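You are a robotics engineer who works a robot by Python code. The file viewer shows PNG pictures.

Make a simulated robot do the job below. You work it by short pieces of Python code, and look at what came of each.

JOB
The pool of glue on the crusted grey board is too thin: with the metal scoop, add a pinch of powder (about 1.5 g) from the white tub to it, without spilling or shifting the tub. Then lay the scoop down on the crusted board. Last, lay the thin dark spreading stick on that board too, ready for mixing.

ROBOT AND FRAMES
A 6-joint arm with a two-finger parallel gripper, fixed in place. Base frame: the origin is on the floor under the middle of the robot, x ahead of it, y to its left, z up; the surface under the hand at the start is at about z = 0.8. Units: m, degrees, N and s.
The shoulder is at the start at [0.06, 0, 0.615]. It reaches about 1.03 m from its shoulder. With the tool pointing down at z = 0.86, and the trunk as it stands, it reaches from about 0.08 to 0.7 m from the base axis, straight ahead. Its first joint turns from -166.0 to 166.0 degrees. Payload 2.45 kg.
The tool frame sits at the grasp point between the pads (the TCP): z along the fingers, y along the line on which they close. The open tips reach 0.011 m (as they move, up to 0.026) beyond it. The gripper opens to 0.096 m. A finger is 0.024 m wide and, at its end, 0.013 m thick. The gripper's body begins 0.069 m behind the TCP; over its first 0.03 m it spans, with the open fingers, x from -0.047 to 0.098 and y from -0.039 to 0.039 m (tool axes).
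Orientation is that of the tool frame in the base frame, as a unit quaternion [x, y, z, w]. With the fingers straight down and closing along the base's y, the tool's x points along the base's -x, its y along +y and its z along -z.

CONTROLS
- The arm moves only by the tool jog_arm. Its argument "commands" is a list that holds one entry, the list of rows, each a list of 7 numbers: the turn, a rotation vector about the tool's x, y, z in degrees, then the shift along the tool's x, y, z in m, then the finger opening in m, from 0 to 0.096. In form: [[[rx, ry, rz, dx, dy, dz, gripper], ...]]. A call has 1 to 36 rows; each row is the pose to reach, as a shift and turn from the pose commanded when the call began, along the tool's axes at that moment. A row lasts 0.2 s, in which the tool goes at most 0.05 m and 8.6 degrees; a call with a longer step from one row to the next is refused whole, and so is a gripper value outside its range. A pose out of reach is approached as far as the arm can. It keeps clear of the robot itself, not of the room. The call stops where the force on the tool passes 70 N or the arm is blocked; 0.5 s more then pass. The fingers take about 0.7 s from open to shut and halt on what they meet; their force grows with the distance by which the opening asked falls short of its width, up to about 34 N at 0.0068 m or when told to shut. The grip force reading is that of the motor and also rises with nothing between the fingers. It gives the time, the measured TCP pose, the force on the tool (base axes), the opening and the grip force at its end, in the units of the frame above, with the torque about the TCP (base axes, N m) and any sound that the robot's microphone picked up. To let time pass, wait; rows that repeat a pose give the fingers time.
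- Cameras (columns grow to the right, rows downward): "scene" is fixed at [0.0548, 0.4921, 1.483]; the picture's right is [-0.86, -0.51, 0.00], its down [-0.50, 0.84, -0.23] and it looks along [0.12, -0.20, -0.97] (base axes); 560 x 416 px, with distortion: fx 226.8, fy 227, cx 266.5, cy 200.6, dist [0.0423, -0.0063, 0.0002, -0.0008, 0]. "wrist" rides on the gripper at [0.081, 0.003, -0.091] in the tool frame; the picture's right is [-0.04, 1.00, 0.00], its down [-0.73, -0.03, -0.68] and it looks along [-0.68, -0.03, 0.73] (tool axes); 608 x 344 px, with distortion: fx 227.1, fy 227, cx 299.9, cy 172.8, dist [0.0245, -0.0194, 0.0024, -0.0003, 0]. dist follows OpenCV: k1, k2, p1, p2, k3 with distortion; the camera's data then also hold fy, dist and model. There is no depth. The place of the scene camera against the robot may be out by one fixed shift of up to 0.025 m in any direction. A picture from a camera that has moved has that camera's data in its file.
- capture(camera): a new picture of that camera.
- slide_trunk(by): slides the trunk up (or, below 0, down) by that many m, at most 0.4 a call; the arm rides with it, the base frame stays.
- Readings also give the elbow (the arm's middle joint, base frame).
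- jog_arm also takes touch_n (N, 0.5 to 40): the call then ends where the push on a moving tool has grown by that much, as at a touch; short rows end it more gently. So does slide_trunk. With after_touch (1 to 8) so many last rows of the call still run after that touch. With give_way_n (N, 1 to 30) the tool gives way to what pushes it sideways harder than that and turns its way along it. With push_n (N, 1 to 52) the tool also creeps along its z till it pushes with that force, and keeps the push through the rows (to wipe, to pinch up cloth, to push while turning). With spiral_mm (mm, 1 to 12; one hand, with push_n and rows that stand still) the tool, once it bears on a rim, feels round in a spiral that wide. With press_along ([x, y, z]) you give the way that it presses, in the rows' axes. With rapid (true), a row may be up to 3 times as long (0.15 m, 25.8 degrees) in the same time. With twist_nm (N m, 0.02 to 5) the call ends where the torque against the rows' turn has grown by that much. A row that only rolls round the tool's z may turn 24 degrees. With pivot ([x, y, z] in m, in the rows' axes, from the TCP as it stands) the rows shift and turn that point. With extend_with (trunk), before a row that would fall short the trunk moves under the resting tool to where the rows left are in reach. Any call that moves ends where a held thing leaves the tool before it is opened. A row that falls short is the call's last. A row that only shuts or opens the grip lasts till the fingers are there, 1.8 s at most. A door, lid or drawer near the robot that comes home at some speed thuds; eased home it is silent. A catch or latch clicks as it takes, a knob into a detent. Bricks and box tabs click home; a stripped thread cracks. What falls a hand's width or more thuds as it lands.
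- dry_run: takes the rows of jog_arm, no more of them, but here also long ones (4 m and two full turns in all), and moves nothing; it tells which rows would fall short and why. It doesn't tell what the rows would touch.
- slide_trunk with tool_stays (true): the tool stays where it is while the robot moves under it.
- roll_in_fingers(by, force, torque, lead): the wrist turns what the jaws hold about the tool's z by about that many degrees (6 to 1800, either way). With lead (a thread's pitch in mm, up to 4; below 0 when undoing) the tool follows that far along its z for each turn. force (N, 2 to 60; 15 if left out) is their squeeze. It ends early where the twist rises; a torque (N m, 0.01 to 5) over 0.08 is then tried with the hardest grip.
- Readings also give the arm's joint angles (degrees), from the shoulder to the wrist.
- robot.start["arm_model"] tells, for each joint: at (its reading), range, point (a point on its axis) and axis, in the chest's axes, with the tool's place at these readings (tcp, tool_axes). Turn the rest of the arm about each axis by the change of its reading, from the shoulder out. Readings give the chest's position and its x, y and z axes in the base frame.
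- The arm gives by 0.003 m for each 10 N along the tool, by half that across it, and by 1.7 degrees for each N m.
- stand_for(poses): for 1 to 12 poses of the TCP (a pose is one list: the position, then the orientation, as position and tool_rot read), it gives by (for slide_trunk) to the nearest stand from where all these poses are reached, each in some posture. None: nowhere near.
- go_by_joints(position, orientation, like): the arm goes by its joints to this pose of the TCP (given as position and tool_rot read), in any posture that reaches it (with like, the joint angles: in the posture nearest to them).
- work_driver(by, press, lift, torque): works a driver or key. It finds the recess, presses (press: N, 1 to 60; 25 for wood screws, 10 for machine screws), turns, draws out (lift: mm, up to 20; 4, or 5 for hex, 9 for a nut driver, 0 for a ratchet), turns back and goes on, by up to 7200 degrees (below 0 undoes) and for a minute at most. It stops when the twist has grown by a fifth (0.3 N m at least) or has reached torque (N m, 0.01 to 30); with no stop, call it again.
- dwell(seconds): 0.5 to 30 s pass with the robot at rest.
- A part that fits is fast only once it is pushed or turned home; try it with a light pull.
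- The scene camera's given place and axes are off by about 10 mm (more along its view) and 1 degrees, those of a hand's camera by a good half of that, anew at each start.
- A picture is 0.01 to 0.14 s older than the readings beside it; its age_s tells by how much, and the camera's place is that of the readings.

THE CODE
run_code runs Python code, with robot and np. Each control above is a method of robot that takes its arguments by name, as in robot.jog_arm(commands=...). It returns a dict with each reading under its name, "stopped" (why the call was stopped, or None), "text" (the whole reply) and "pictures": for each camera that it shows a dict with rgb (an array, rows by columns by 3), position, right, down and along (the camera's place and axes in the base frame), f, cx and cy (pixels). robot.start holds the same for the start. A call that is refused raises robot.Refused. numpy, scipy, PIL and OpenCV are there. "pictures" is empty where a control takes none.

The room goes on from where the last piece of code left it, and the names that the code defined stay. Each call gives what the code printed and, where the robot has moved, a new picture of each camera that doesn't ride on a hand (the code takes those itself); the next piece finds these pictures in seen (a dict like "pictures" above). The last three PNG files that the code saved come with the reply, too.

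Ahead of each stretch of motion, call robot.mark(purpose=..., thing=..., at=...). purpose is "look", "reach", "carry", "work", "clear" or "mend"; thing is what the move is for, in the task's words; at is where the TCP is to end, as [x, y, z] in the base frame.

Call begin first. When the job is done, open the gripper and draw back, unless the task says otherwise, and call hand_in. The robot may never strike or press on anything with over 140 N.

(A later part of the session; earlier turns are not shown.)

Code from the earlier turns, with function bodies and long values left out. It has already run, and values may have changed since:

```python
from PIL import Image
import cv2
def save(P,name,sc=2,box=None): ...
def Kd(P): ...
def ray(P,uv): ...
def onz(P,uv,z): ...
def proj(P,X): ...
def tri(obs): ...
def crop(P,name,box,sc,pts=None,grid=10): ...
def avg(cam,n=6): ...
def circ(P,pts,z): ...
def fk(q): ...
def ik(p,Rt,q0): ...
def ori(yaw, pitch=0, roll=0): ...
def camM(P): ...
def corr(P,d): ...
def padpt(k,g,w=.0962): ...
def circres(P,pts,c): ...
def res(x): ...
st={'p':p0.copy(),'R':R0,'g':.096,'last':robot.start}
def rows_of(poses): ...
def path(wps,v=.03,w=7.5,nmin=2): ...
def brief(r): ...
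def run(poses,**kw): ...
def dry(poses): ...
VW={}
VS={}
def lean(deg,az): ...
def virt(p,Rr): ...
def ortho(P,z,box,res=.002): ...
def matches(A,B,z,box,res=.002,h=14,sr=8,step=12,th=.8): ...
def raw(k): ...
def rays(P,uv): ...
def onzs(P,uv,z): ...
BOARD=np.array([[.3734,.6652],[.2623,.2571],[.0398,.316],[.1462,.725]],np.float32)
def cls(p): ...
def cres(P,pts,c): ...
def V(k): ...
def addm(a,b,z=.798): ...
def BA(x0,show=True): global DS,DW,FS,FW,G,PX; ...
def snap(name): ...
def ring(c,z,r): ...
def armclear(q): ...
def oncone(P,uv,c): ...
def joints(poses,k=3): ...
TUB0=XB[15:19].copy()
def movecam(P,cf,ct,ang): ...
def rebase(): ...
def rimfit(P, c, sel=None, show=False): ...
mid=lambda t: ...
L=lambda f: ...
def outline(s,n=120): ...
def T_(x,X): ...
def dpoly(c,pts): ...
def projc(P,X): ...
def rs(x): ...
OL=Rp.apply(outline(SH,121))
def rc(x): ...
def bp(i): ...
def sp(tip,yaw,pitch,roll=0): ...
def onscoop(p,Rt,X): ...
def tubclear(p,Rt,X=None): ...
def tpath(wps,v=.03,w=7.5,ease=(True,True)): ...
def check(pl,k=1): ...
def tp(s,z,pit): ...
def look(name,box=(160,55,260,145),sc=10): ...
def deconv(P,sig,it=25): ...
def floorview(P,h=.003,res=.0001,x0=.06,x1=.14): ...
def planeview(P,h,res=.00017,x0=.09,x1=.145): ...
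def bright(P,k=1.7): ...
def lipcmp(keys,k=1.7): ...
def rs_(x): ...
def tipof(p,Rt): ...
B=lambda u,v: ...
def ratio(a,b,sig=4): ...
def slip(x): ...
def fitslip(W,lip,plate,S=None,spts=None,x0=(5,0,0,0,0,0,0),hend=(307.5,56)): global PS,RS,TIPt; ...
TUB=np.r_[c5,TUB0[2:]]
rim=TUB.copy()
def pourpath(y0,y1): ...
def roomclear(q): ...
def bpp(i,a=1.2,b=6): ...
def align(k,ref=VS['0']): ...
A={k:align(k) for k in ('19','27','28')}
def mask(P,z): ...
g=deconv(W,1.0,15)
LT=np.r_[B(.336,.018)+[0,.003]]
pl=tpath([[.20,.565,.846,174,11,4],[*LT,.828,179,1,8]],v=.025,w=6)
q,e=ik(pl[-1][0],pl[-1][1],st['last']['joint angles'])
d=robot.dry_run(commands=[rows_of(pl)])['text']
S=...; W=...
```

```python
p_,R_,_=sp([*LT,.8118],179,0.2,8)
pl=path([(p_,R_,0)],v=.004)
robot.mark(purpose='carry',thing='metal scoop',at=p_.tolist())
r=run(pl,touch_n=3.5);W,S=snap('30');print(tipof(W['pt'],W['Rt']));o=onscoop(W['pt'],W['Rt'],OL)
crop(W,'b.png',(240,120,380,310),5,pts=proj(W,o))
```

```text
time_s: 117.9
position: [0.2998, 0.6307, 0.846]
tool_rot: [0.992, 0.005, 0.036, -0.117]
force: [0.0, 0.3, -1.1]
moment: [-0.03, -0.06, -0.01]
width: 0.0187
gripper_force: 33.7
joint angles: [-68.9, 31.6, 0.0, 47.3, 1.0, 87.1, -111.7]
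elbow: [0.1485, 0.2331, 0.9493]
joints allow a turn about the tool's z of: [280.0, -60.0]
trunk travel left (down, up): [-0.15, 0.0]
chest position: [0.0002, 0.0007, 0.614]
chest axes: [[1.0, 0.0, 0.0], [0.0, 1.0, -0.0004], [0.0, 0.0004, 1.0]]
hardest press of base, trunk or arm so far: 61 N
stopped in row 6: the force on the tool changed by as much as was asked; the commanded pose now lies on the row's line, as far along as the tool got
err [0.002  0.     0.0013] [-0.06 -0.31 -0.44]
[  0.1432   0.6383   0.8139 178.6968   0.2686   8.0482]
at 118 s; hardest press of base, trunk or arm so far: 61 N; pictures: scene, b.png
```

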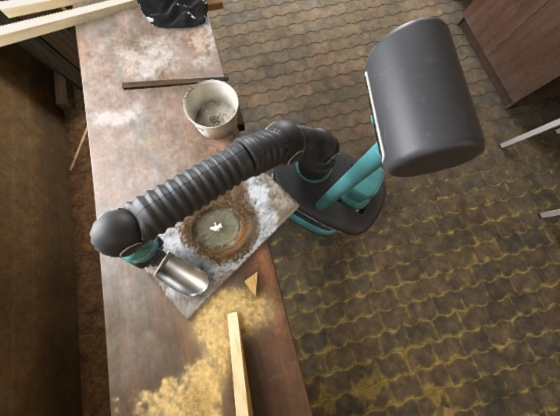

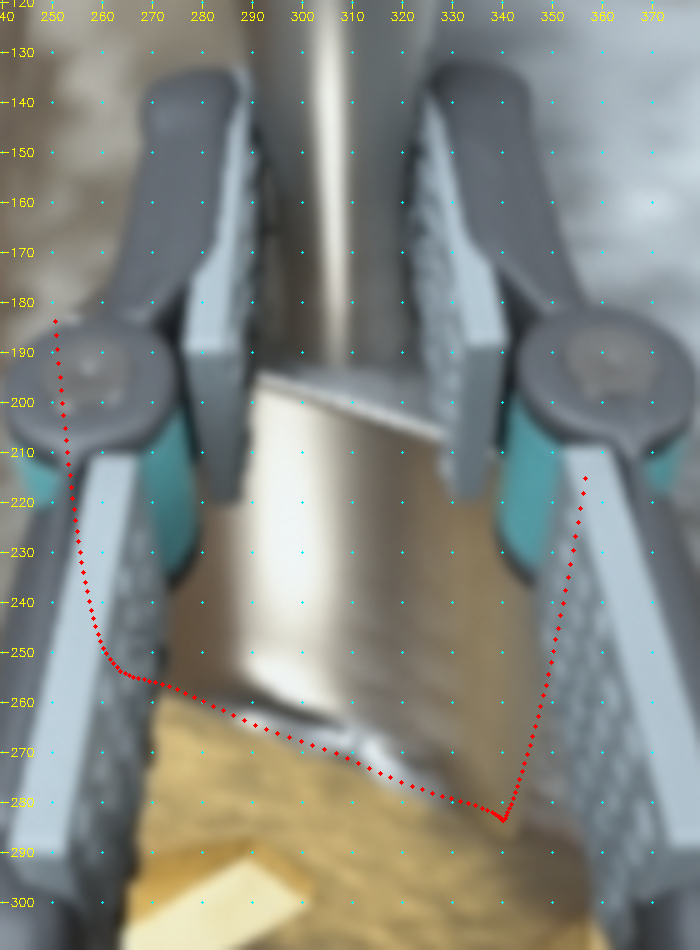

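```python
def shift(a,b,bx,mask=None):
    A_=a['rgb'].astype(np.float32).mean(2);B_=b['rgb'].astype(np.float32).mean(2);f=lambda g:(cv2.GaussianBlur(g,(0,0),.7)-cv2.GaussianBlur(g,(0,0),2.))
    A_,B_=f(A_),f(B_);uv=np.concatenate([proj(a,ring(TUB0,TUB0[2],r_)) for r_ in np.linspace(.07,.082,5)]).astype(np.float32);uv=uv[uv[:,1]>88]
    ra=cv2.remap(A_,uv[None,:,0],uv[None,:,1],cv2.INTER_CUBIC)[0];best=max((np.corrcoef(ra,cv2.remap(B_,uv[None,:,0]+np.float32(dx),uv[None,:,1]+np.float32(dy),cv2.INTER_CUBIC)[0])[0,1],dx,dy) for dx in np.arange(-4,4,.1) for dy in np.arange(-4,4,.1))
    c=proj(a,TUB0[:3])[0];return np.round(best,2),onz(a,c+best[1:],TUB0[2])-TUB0[:3]
print(shift(VS['0'],VS['26'],None))
for k in ('W21','W23','W11','W12'):
    print(k,proj(V(k),[PX['stickA'],PX['stickB'],PX['stickC'],PX['stickD']]).round(0).ravel())
bx=(.42,.76,0.01,.30)
Image.fromarray(np.hstack([ortho(P,.806,bx,.0006)[0] for P in (VW['0'],VS['26'],VW['23'])])).save('a.png')
sA=(PX['stickA']+PX['stickB'])/2;sB=(PX['stickC']+PX['stickD'])/2;print(sA,sB,np.linalg.norm(sA-sB),np.degrees(np.arctan2(*(sA-sB)[1::-1])))
sg=sB+.54*(sA-sB);Rs_=ori(38.2);print(sg)
z0=st['R'].apply([0,0,1]);pc=st['p'].copy();Rc=st['R'];st['g']=.032
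pl=[(pc,Rc,.032)]+path([(pc-.035*z0,ori(179,4,-16),.032),((.35,.55,.93),ori(160,2,-12),.036),((.51,.31,.95),ori(85,-5,-2),.042),((sg[0],sg[1],.885),Rs_,.044)],v=.036,w=7.8)
q=np.array(st['last']['joint angles'])
for i,(p,Rr,_) in enumerate(pl):
    q,e=ik(p,Rr,q)
    if i<4 or i%3==0 or i==len(pl)-1: print(i,p.round(3),q.round(0),round(e,1),armclear(q)[0],roomclear(q))
dry(pl)
```

```text
(array([0.94, 1.5 , 2.  ]), array([-0.0071,  0.0031,  0.    ]))
W21 [ 231. -159.  221. -128.  504.  162.  490.  168.]
W23 [ 210. -143.  188. -163.  513.  128.  497.  135.]
W11 [241. -94. 230. -67. 484. 189. 472. 195.]
W12 [ 274.  105.  176. -119.  502.  122.  487.  128.]
[0.7178 0.2579 0.8071] [0.4532 0.05   0.8034] 0.33647908437328067 38.15257671458449
[0.5961 0.1623 0.8054]
0 [0.3   0.631 0.846] [ -69.   31.    0.   48.    1.   87. -112.] 0.0 [0.182 0.182] [0.052 0.09  0.063]
1 [0.298 0.628 0.863] [ -69.   31.    0.   46.    1.   88. -111.] 0.0 [0.183 0.183] [0.069 0.093 0.066]
2 [0.299 0.617 0.889] [ -68.   30.    0.   43.    1.   91. -108.] 0.0 [0.183 0.184] [0.094 0.097 0.07 ]
3 [0.316 0.593 0.911] [ -66.   30.    0.   39.    1.   96. -104.] 0.0 [0.176 0.177] [0.117 0.097 0.07 ]
6 [0.376 0.513 0.936] [-58.  26.   0.  42.  -0. 101. -90.] 0.0 [0.168 0.165] [0.147 0.126 0.099]
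9 [0.426 0.439 0.944] [-50.  22.   0.  46.   1. 103. -75.] 0.0 [0.17  0.162] [0.158 0.155 0.126]
12 [0.475 0.366 0.949] [-41.  21.   0.  47.   2. 105. -61.] 0.0 [0.168 0.156] [0.162 0.171 0.143]
15 [0.521 0.292 0.949] [-31.  21.   0.  46.   2. 108. -47.] 0.0 [0.16  0.149] [0.162 0.171 0.148]
18 [0.564 0.219 0.92 ] [-23.  21.   0.  51.   1. 106. -33.] 0.0 [0.164 0.146] [0.134 0.173 0.154]
21 [0.596 0.162 0.885] [-17.  22.   0.  55.  -0. 102. -21.] 0.0 [0.164 0.141] [0.099 0.167 0.156]
22 every row is in reach
at 118 s; hardest press of base, trunk or arm so far: 61 N; pictures: scene, a.png
```

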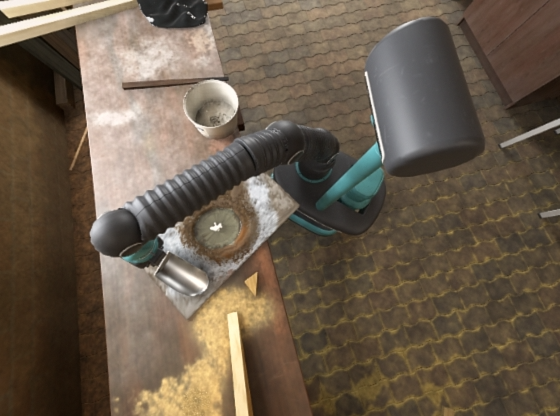

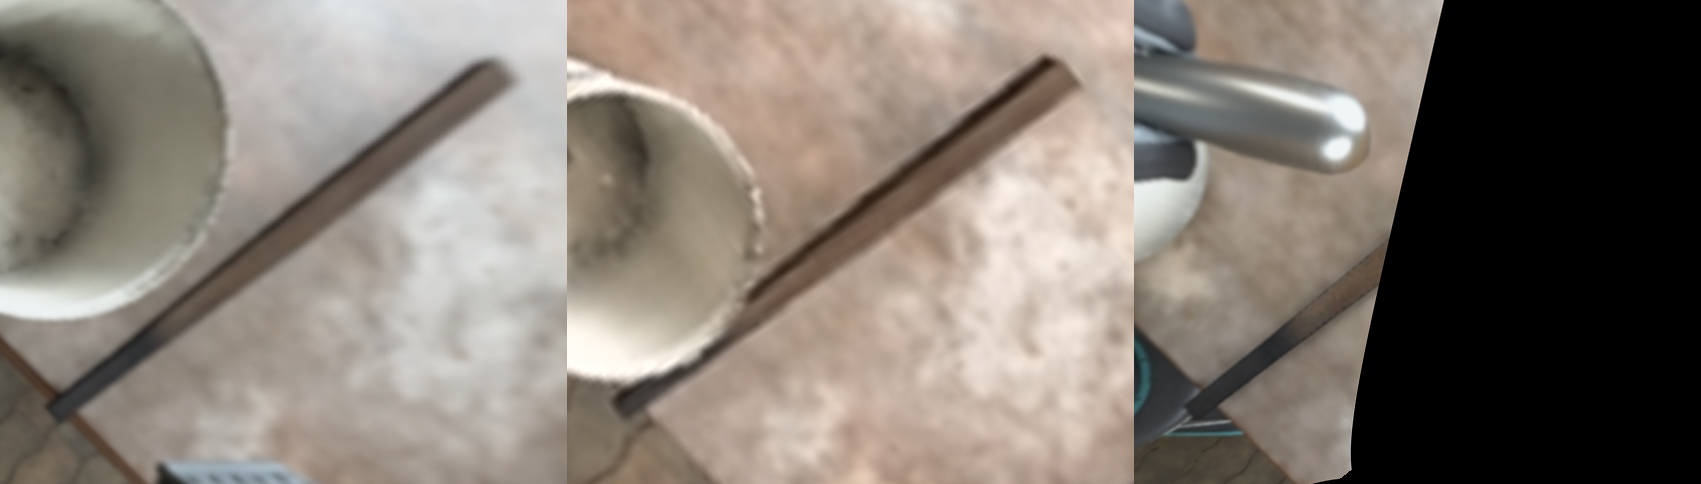

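```python
pl=[(pc,Rc,.032)]+path([(pc-.04*z0,Rc,.032)],v=.02)
robot.mark(purpose='clear',thing='metal scoop',at=pl[-1][0].tolist())
r=run(pl)
if not r['stopped']:
    pl=path([((.35,.55,.925),ori(160,2,-12),.036),((.51,.31,.95),ori(85,-5,-2),.042),((sg[0],sg[1],.885),Rs_,.044)],v=.036,w=7.8)
    robot.mark(purpose='reach',thing='spreading stick',at=[float(sg[0]),float(sg[1]),.827])
    r=run(pl);W,S=snap('31')
    crop(W,'a.png',(0,0,608,344),3,grid=50,pts=proj(W,[sg,sA,PX['stickA'],PX['stickB']]));crop(S,'b.png',(120,140,310,330),5,grid=0)
```

```text
time_s: 119.7
position: [0.297, 0.6213, 0.885]
tool_rot: [0.993, 0.005, 0.036, -0.116]
force: [-0.1, 0.5, -0.7]
moment: [0.01, 0.0, -0.01]
width: 0.0325
gripper_force: 0.1
joint angles: [-68.8, 32.7, 0.0, 39.2, 1.0, 94.0, -111.6]
elbow: [0.1559, 0.2413, 0.9446]
joints allow a turn about the tool's z of: [280.0, -60.0]
trunk travel left (down, up): [-0.15, 0.0]
chest position: [0.0002, 0.0007, 0.614]
chest axes: [[1.0, 0.0, 0.0], [0.0, 1.0, -0.0004], [0.0, 0.0004, 1.0]]
hardest press of base, trunk or arm so far: 61 N
err [ 0.     -0.0001  0.0002] [-0.13  0.   -0.  ]
time_s: 124.3
position: [0.5993, 0.1629, 0.8841]
tool_rot: [-0.33, 0.944, 0.001, 0.001]
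force: [-0.2, -0.3, 0.1]
moment: [-0.04, 0.0, -0.04]
width: 0.0425
gripper_force: 0.0
joint angles: [-16.8, 22.5, 0.0, 54.9, 0.1, 102.5, -21.8]
elbow: [0.2481, 0.0574, 0.9872]
joints allow a turn about the tool's z of: [190.0, -150.0]
trunk travel left (down, up): [-0.15, 0.0]
chest position: [0.0002, 0.0006, 0.614]
chest axes: [[1.0, 0.0, 0.0], [0.0, 1.0, -0.0002], [0.0, 0.0002, 1.0]]
hardest press of base, trunk or arm so far: 61 N
err [ 0.0032  0.0006 -0.0009] [ 0.15 -0.07  0.34]
at 124 s; hardest press of base, trunk or arm so far: 61 N; pictures: scene, a.png, b.png
```

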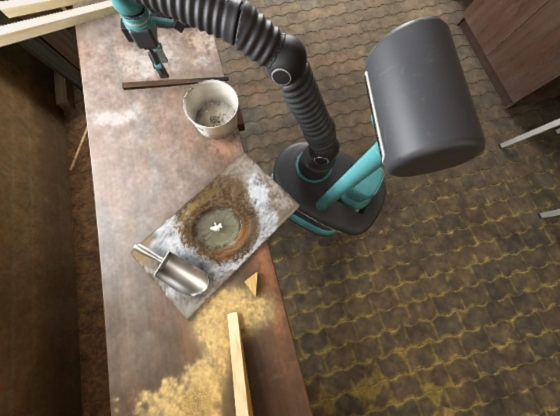

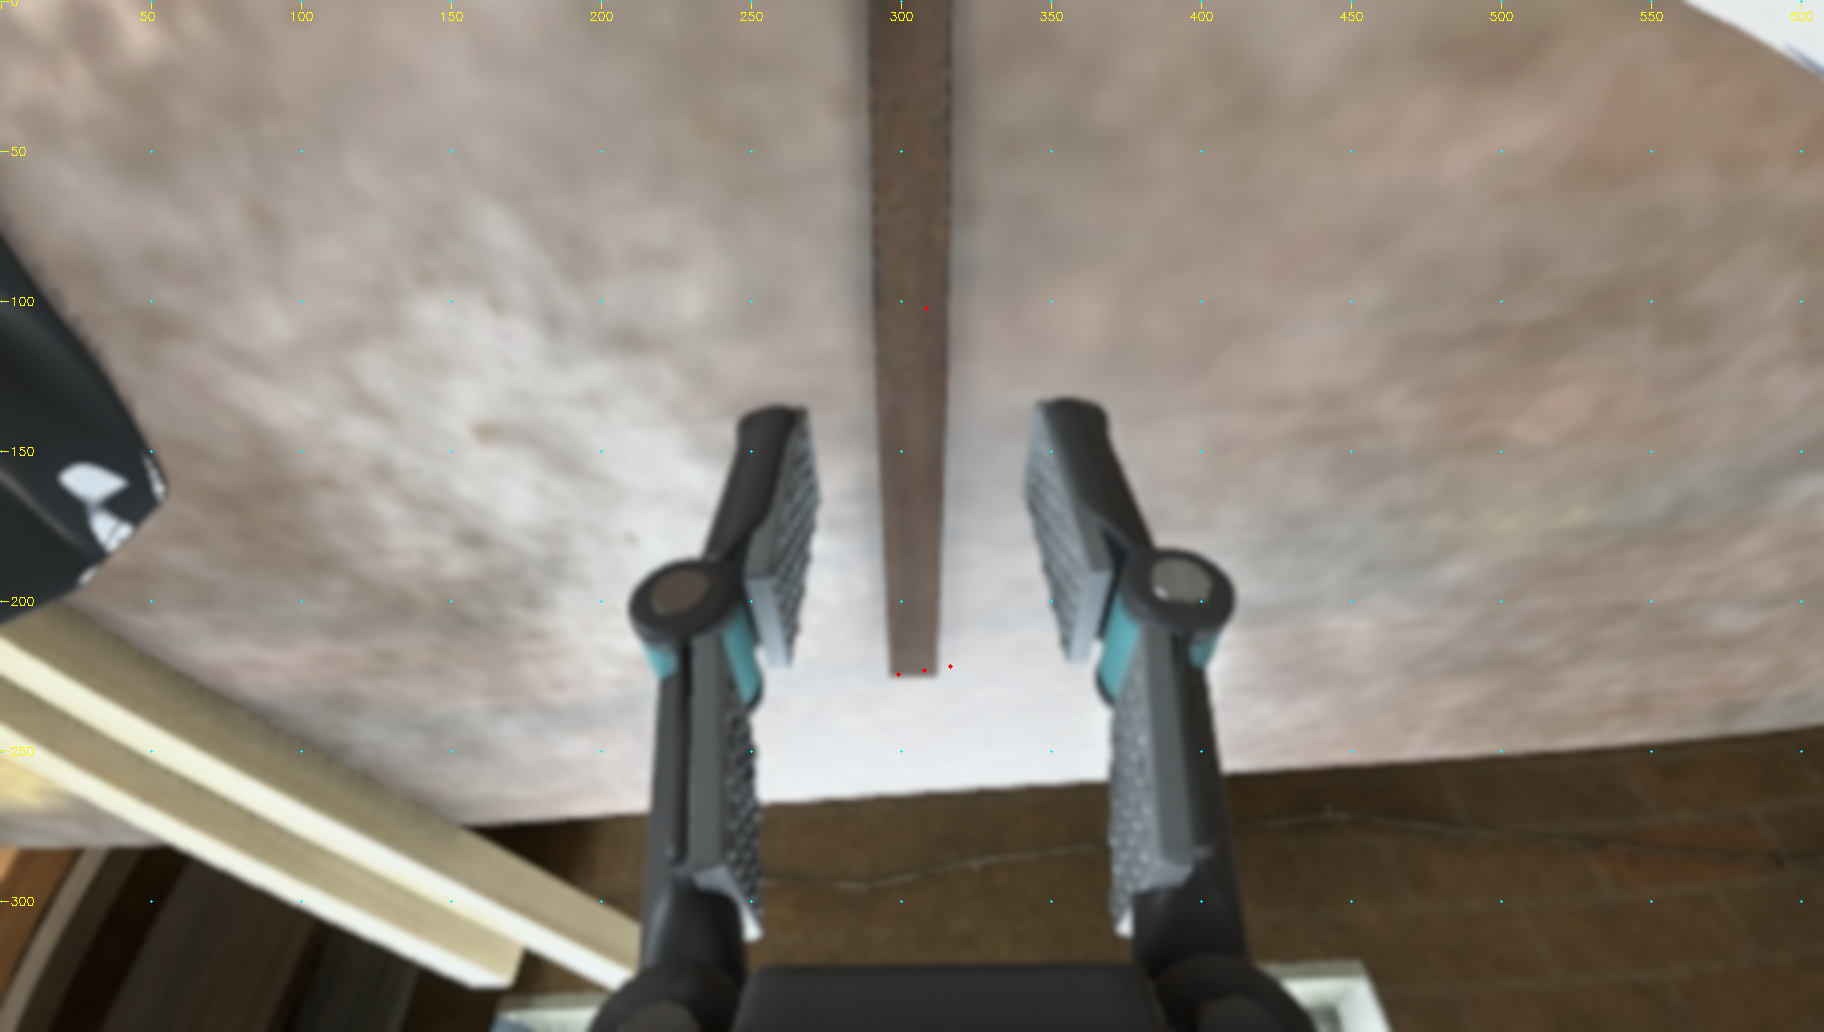

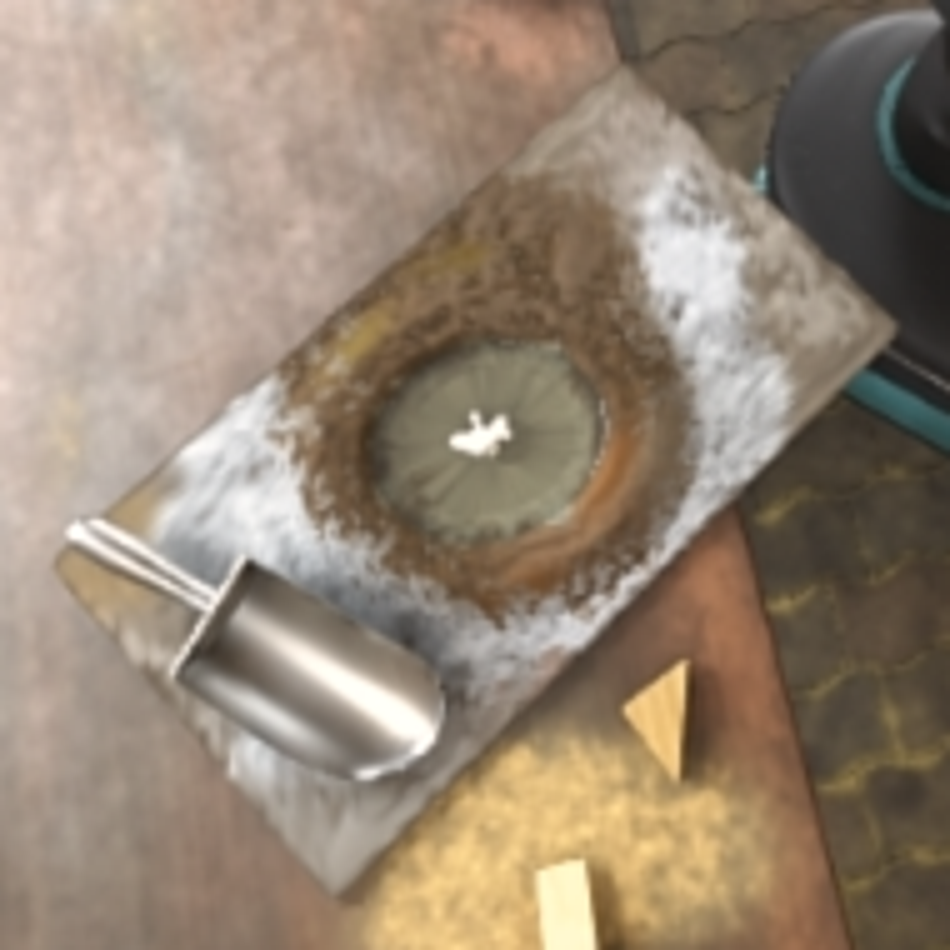

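```python
print('corner',tri([(W,(296.3,225.5)),(VS['0'],(121.7,82.5)),(VW['0'],(347.5,228))]),tri([(W,(312,225)),(VW['3'],(601,40))]))
c=onzs(W,[(302.7,5),(303.3,100),(304.2,225),(290.7,100),(316,100)],.808);print(c,np.linalg.norm(c[3]-c[4]))
yaw=np.degrees(np.arctan2(*(c[2]-c[0])[1::-1]));sd=(c[2]-c[0])/np.linalg.norm(c[2]-c[0]);sg2=c[0]+sd*((sg-c[0])@sd);print(yaw,sg2)
st['p']=st['p']+np.array([.0025,.0005,-.0005]);st['R']=W['Rt']
Rs_=ori(yaw);pg=np.r_[sg2[:2],.8282]
robot.mark(purpose='reach',thing='spreading stick',at=pg.tolist())
r=run(path([(pg+[0,0,.012],Rs_,.04),(pg,Rs_,.038)],v=.012))
print('far end from grip',np.linalg.norm(c[2]-sg2))
if not r['stopped'] and abs(r['force'][2])<4 and r['position'][2]<.8305:
    r=run([(pg,Rs_,0.)])
W,S=snap('32');crop(W,'a.png',(150,0,460,344),3,grid=50)
```

```text
corner (array([0.7285, 0.25  , 0.8065]), [0.0017, 0.001, 0.0015]) (array([0.714 , 0.2625, 0.8088]), [0.0013, 0.0013])
[[0.5512 0.1227 0.808 ]
 [0.5958 0.1574 0.808 ]
 [0.7225 0.2561 0.808 ]
 [0.6014 0.15   0.808 ]
 [0.5902 0.1648 0.808 ]] 0.018625229674621647
37.899780181911815 [0.5983 0.1594 0.808 ]
time_s: 125.8
position: [0.5969, 0.1624, 0.829]
tool_rot: [-0.326, 0.945, 0.0, -0.001]
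force: [1.1, 0.6, 0.1]
moment: [-0.01, -0.02, 0.05]
width: 0.0381
gripper_force: 0.1
joint angles: [-16.6, 19.9, 0.0, 67.4, 0.0, 92.8, -21.5]
elbow: [0.233, 0.0476, 0.9895]
joints allow a turn about the tool's z of: [190.0, -150.0]
trunk travel left (down, up): [-0.15, 0.0]
chest position: [0.0003, 0.0006, 0.614]
chest axes: [[1.0, 0.0, -0.0001], [0.0, 1.0, -0.0002], [0.0001, 0.0002, 1.0]]
hardest press of base, trunk or arm so far: 61 N
err [-0.0014  0.003   0.0008] [-0.04  0.11  0.17]
far end from grip 0.15737223485109536
time_s: 126.5
position: [0.597, 0.1626, 0.8288]
tool_rot: [-0.326, 0.945, 0.0, -0.001]
force: [-0.4, -0.1, 0.4]
mean force: [-0.04, 0.07, -0.23]
moment: [-0.01, 0.0, 0.02]
width: 0.02
gripper_force: 34.5
joint angles: [-16.7, 20.0, 0.0, 67.4, 0.0, 92.7, -21.5]
elbow: [0.233, 0.0476, 0.9895]
joints allow a turn about the tool's z of: [190.0, -150.0]
trunk travel left (down, up): [-0.15, 0.0]
chest position: [0.0002, 0.0006, 0.614]
chest axes: [[1.0, 0.0, -0.0001], [0.0, 1.0, -0.0002], [0.0001, 0.0002, 1.0]]
hardest press of base, trunk or arm so far: 61 N
err [-0.0013  0.0032  0.0006] [-0.04  0.11  0.17]
at 127 s; hardest press of base, trunk or arm so far: 61 N; pictures: scene, a.png
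```

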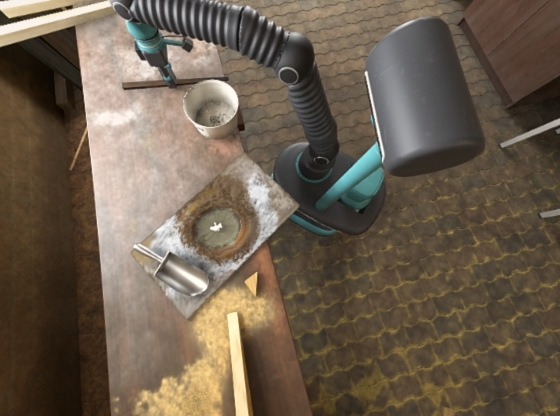

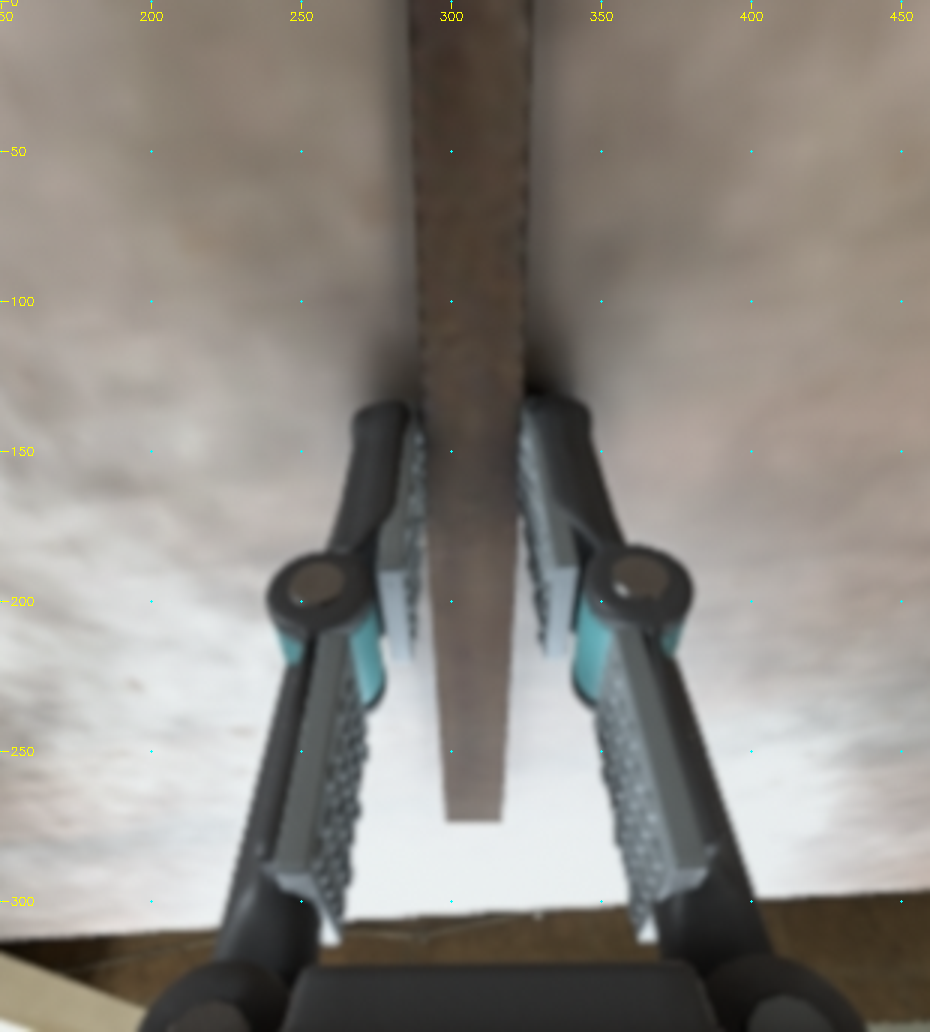

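```python
import inspect
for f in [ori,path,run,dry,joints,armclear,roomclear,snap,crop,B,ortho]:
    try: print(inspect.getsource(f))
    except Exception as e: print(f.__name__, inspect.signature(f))
print(st['p'],st['g'],st['R'])
print(st['last']['text'])
W,S=snap('pre_lift')
from PIL import Image
Image.fromarray(S['rgb']).resize((1400,1040),Image.LANCZOS).save('s.png')
Image.fromarray(W['rgb']).resize((1520,860),Image.LANCZOS).save('w.png')
```

```text
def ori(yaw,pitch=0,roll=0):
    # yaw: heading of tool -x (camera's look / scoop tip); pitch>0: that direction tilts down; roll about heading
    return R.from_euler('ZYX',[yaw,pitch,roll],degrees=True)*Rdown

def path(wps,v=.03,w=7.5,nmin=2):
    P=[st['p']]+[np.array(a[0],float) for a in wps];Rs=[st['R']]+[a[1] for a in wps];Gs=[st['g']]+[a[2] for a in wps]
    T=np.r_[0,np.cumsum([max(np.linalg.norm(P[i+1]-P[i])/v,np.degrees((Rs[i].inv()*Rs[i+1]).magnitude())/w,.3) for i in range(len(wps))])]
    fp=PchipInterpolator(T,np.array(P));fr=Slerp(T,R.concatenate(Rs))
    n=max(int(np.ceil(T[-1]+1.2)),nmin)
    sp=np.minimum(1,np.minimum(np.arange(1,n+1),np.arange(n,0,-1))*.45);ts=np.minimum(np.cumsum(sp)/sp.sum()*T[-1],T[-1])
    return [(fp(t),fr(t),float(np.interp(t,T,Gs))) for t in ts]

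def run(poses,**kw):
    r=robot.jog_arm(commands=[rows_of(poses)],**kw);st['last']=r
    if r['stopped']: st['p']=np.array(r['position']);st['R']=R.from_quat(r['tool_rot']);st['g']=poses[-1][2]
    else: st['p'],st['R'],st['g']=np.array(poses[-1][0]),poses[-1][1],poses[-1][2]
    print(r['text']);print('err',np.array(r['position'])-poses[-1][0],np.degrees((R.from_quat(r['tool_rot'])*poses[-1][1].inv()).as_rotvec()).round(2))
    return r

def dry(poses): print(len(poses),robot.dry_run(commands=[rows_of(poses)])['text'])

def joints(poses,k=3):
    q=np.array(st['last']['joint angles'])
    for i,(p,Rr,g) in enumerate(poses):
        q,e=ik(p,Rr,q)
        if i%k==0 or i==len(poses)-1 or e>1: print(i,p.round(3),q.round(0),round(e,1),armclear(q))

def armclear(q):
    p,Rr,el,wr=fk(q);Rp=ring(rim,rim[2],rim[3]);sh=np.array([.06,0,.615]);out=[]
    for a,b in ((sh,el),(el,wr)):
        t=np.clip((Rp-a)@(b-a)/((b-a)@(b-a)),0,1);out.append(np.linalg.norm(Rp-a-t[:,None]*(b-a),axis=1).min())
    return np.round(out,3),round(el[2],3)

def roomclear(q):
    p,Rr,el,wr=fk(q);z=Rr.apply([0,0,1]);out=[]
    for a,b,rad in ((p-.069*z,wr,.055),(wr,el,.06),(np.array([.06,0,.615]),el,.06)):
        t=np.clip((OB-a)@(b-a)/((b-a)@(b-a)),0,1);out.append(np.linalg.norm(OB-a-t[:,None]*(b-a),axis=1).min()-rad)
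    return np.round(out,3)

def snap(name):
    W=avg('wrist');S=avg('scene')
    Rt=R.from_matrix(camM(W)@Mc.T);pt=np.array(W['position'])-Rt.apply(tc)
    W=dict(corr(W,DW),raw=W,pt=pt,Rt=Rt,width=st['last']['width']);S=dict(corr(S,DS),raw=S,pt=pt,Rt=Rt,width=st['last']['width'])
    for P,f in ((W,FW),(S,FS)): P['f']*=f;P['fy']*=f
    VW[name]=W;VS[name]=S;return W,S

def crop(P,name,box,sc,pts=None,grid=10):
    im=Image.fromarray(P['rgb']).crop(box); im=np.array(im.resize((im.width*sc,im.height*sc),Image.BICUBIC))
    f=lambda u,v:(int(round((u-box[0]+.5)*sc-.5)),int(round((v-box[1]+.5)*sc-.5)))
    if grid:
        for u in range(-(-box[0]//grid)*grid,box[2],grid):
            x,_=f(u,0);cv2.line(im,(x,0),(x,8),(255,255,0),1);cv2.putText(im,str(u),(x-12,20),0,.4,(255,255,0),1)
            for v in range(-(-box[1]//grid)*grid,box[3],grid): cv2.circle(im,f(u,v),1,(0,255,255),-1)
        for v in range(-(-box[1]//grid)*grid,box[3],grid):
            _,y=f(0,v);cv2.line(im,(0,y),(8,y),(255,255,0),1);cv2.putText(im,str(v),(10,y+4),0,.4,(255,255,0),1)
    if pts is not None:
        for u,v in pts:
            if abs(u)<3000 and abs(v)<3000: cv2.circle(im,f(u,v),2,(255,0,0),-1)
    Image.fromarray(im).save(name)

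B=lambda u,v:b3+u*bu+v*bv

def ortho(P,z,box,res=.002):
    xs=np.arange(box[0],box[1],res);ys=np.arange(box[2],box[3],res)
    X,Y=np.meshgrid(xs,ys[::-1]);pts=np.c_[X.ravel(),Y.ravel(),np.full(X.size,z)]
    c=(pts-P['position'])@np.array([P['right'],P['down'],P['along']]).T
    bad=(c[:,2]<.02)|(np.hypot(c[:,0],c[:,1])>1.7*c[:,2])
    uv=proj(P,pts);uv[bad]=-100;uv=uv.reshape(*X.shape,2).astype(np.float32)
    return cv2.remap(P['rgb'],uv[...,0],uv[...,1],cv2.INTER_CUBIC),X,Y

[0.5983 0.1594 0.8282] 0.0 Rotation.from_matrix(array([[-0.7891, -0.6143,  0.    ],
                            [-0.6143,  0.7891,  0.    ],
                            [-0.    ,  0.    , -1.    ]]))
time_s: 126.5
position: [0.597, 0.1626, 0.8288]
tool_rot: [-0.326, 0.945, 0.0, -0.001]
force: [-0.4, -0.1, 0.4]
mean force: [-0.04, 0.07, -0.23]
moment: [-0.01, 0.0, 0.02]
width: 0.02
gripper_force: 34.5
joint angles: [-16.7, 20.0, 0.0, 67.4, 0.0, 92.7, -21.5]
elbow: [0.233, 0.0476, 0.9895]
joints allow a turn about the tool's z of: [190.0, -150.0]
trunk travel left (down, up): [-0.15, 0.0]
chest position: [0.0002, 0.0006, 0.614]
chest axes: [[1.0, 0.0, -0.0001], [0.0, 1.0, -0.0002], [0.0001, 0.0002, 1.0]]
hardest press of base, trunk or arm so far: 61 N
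at 127 s; hardest press of base, trunk or arm so far: 61 N; pictures: s.png, w.png
```

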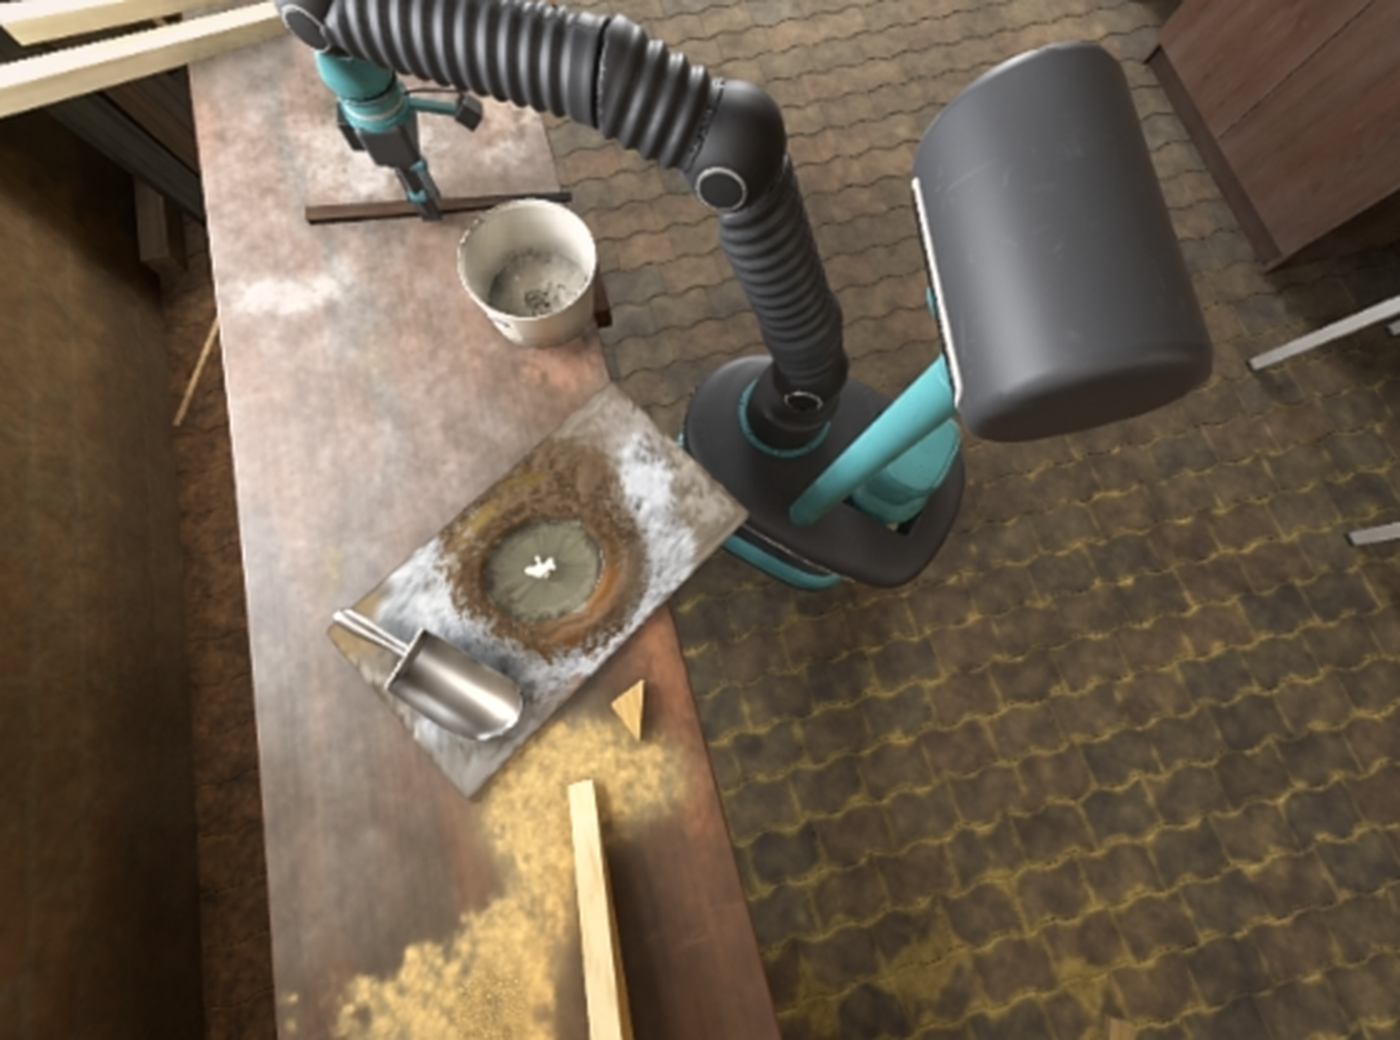

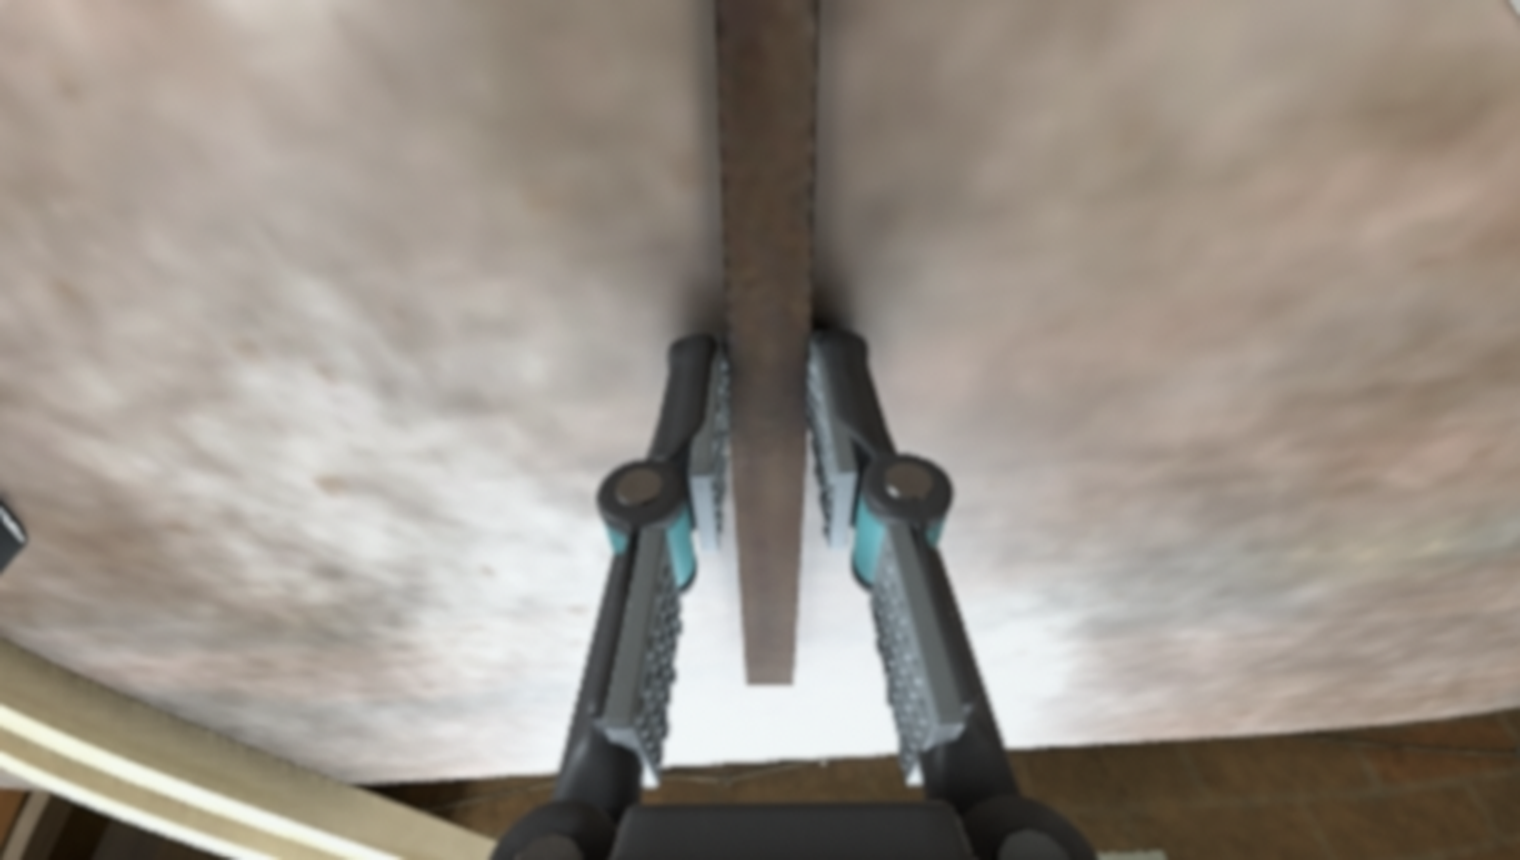

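```python
print(B(.195,.206),rim,TUB,TUB0)
g=np.array(B(.195,.206))[:2]
tgt=np.r_[g[0],g[1]+.002,.834]
pts=[np.r_[np.array(B(u,v))[:2],.812] for u in np.linspace(.015,.352,25) for v in (.1965,.2155)]
crop(S,'a.png',(110,130,320,340),5,pts=proj(S,np.array(pts)))
p0=st['p']
pl=path([(np.r_[p0[:2],.90],ori(37.9),0),((.585,.185,.955),ori(40),0),((.44,.33,.96),ori(58),0),((.31,.43,.935),ori(73),0),(np.r_[tgt[:2],.875],ori(75.3),0)],v=.03)
dry(pl);joints(pl,2)
q=np.array(st['last']['joint angles'])
for p,Rr,_ in pl:
    q,e=ik(p,Rr,q)
    s=np.array([p+Rr.apply([x,0,.029]) for x in np.linspace(-.157,.18,40)])
    d=np.hypot(s[:,0]-.3994,s[:,1]-.2033).min()-.077-.01
    print(p.round(3),'horiz to tub',round(d,3),'over rim',round(s[0,2]-.887,3),roomclear(q))
```

```text
[0.2879 0.4491] [0.3994 0.2033 0.8874 0.0772] [0.3994 0.2033 0.8874 0.0772] [0.4068 0.2002 0.8874 0.0772]
21 would fall short: row 5, 6, 7 (row 5: joint 5 at its end (1 is at the shoulder); short by 0.01 m and 0.0 degrees; another posture of the arm reaches the last pose; with extend_with the robot looks for a place from which the rows are in reach)
0 [0.598 0.159 0.842] [-16.  20.   0.  65.  -0.  95. -21.] 0.0 (array([0.176, 0.135]), np.float64(0.99))
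2 [0.598 0.159 0.897] [-16.  23.   0.  52.  -0. 105. -21.] 0.0 (array([0.158, 0.14 ]), np.float64(0.981))
4 [0.587 0.181 0.953] [-19.  27.   0.  37.  -0. 115. -21.] 6.4 (array([0.131, 0.126]), np.float64(0.967))
5 [0.577 0.197 0.956] [-21.  26.   0.  38.  -0. 115. -21.] 6.5 (array([0.134, 0.129]), np.float64(0.97))
6 [0.561 0.215 0.957] [-23.  25.   0.  39.  -0. 115. -21.] 4.5 (array([0.138, 0.133]), np.float64(0.974))
7 [0.542 0.236 0.958] [-26.  24.   0.  41.  -0. 115. -21.] 1.8 (array([0.145, 0.138]), np.float64(0.979))
8 [0.519 0.258 0.959] [-29.  22.   0.  43.  -0. 115. -20.] 0.0 (array([0.155, 0.147]), np.float64(0.984))
10 [0.47  0.303 0.96 ] [-36.  19.   0.  48.  -0. 113. -18.] 0.0 (array([0.179, 0.166]), np.float64(0.995))
12 [0.424 0.343 0.96 ] [-43.  17.   0.  51.  -0. 112. -17.] 0.0 (array([0.195, 0.181]), np.float64(1.001))
14 [0.373 0.382 0.954] [-51.  15.   0.  55.  -0. 110. -14.] 0.0 (array([0.212, 0.198]), np.float64(1.005))
16 [0.327 0.416 0.943] [-57.  14.   0.  58.  -0. 108. -13.] 0.0 (array([0.224, 0.211]), np.float64(1.007))
18 [0.299 0.44  0.917] [-62.  14.   0.  63.  -0. 104. -12.] 0.0 (array([0.233, 0.216]), np.float64(1.009))
20 [0.288 0.451 0.875] [-63.  12.   0.  71.  -0.  97. -12.] 0.0 (array([0.24 , 0.212]), np.float64(1.012))
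[0.598 0.159 0.842] horiz to tub 0.07 over rim -0.074 [0.056 0.161 0.165]
[0.598 0.159 0.869] horiz to tub 0.07 over rim -0.047 [0.083 0.166 0.16 ]
[0.598 0.159 0.897] horiz to tub 0.07 over rim -0.019 [0.111 0.165 0.151]
[0.595 0.166 0.928] horiz to tub 0.065 over rim 0.012 [0.142 0.153 0.136]
[0.587 0.181 0.953] horiz to tub 0.05 over rim 0.037 [0.163 0.148 0.13 ]
[0.577 0.197 0.956] horiz to tub 0.036 over rim 0.04 [0.166 0.15  0.131]
[0.561 0.215 0.957] horiz to tub 0.018 over rim 0.041 [0.169 0.155 0.135]
[0.542 0.236 0.958] horiz to tub -0.005 over rim 0.042 [0.171 0.161 0.139]
[0.519 0.258 0.959] horiz to tub -0.032 over rim 0.043 [0.173 0.169 0.145]
[0.495 0.281 0.96 ] horiz to tub -0.059 over rim 0.044 [0.174 0.178 0.153]
[0.47  0.303 0.96 ] horiz to tub -0.084 over rim 0.044 [0.174 0.185 0.157]
[0.447 0.324 0.96 ] horiz to tub -0.062 over rim 0.044 [0.174 0.19  0.157]
[0.424 0.343 0.96 ] horiz to tub -0.038 over rim 0.044 [0.174 0.191 0.157]
[0.399 0.363 0.958] horiz to tub -0.013 over rim 0.042 [0.172 0.192 0.158]
[0.373 0.382 0.954] horiz to tub 0.012 over rim 0.038 [0.168 0.193 0.159]
[0.348 0.4   0.949] horiz to tub 0.035 over rim 0.033 [0.162 0.193 0.159]
[0.327 0.416 0.943] horiz to tub 0.053 over rim 0.027 [0.152 0.191 0.159]
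[0.31  0.43  0.935] horiz to tub 0.065 over rim 0.019 [0.143 0.189 0.158]
[0.299 0.44  0.917] horiz to tub 0.076 over rim 0.001 [0.125 0.187 0.16 ]
[0.291 0.448 0.89 ] horiz to tub 0.084 over rim -0.026 [0.098 0.183 0.164]
[0.288 0.451 0.875] horiz to tub 0.087 over rim -0.041 [0.083 0.179 0.166]
at 127 s; hardest press of base, trunk or arm so far: 61 N; pictures: scene, a.png
```

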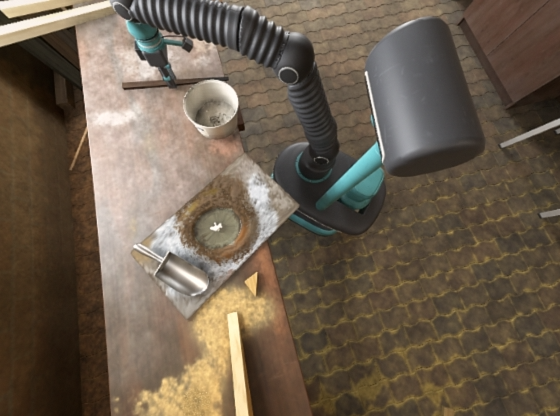

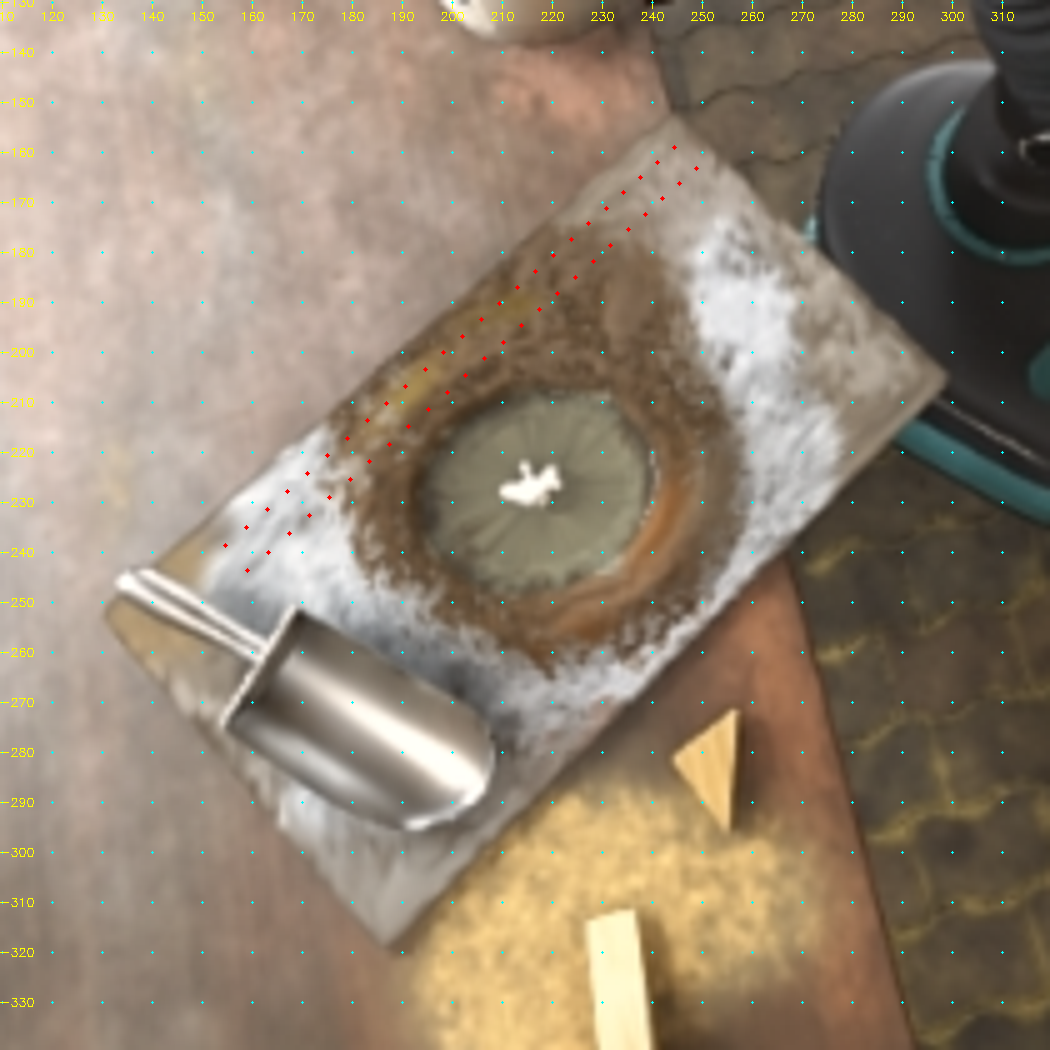

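```python
robot.mark(purpose='carry',thing='thin dark spreading stick',at=[float(x) for x in tgt])
pl=path([(np.r_[p0[:2],.89],ori(37.9),0),((.585,.185,.935),ori(39),0)],v=.022)
dry(pl);run(pl)
W,S=snap('lifted')
Image.fromarray(W['rgb']).resize((1520,860),Image.LANCZOS).save('w.png')
s=np.array([W['pt']+W['Rt'].apply([x,0,.022]) for x in np.linspace(-.157,.18,12)])
crop(S,'a.png',(80,20,280,160),6,pts=proj(S,s))
```

```text
7 every row is in reach
time_s: 128.5
position: [0.5836, 0.1866, 0.9351]
tool_rot: [-0.334, 0.942, -0.001, 0.0]
force: [-0.6, 0.3, 0.2]
moment: [0.05, 0.04, -0.02]
width: 0.02
gripper_force: 34.3
joint angles: [-19.6, 25.9, 0.0, 41.3, -0.1, 112.8, -19.5]
elbow: [0.2658, 0.0713, 0.9711]
joints allow a turn about the tool's z of: [190.0, -150.0]
trunk travel left (down, up): [-0.15, 0.0]
chest position: [0.0003, 0.0006, 0.614]
chest axes: [[1.0, 0.0, -0.0001], [0.0, 1.0, -0.0002], [0.0001, 0.0002, 1.0]]
hardest press of base, trunk or arm so far: 61 N
err [-0.0014  0.0016  0.0001] [-0.11 -0.04  0.05]
at 128 s; hardest press of base, trunk or arm so far: 61 N; pictures: scene, w.png, a.png
```

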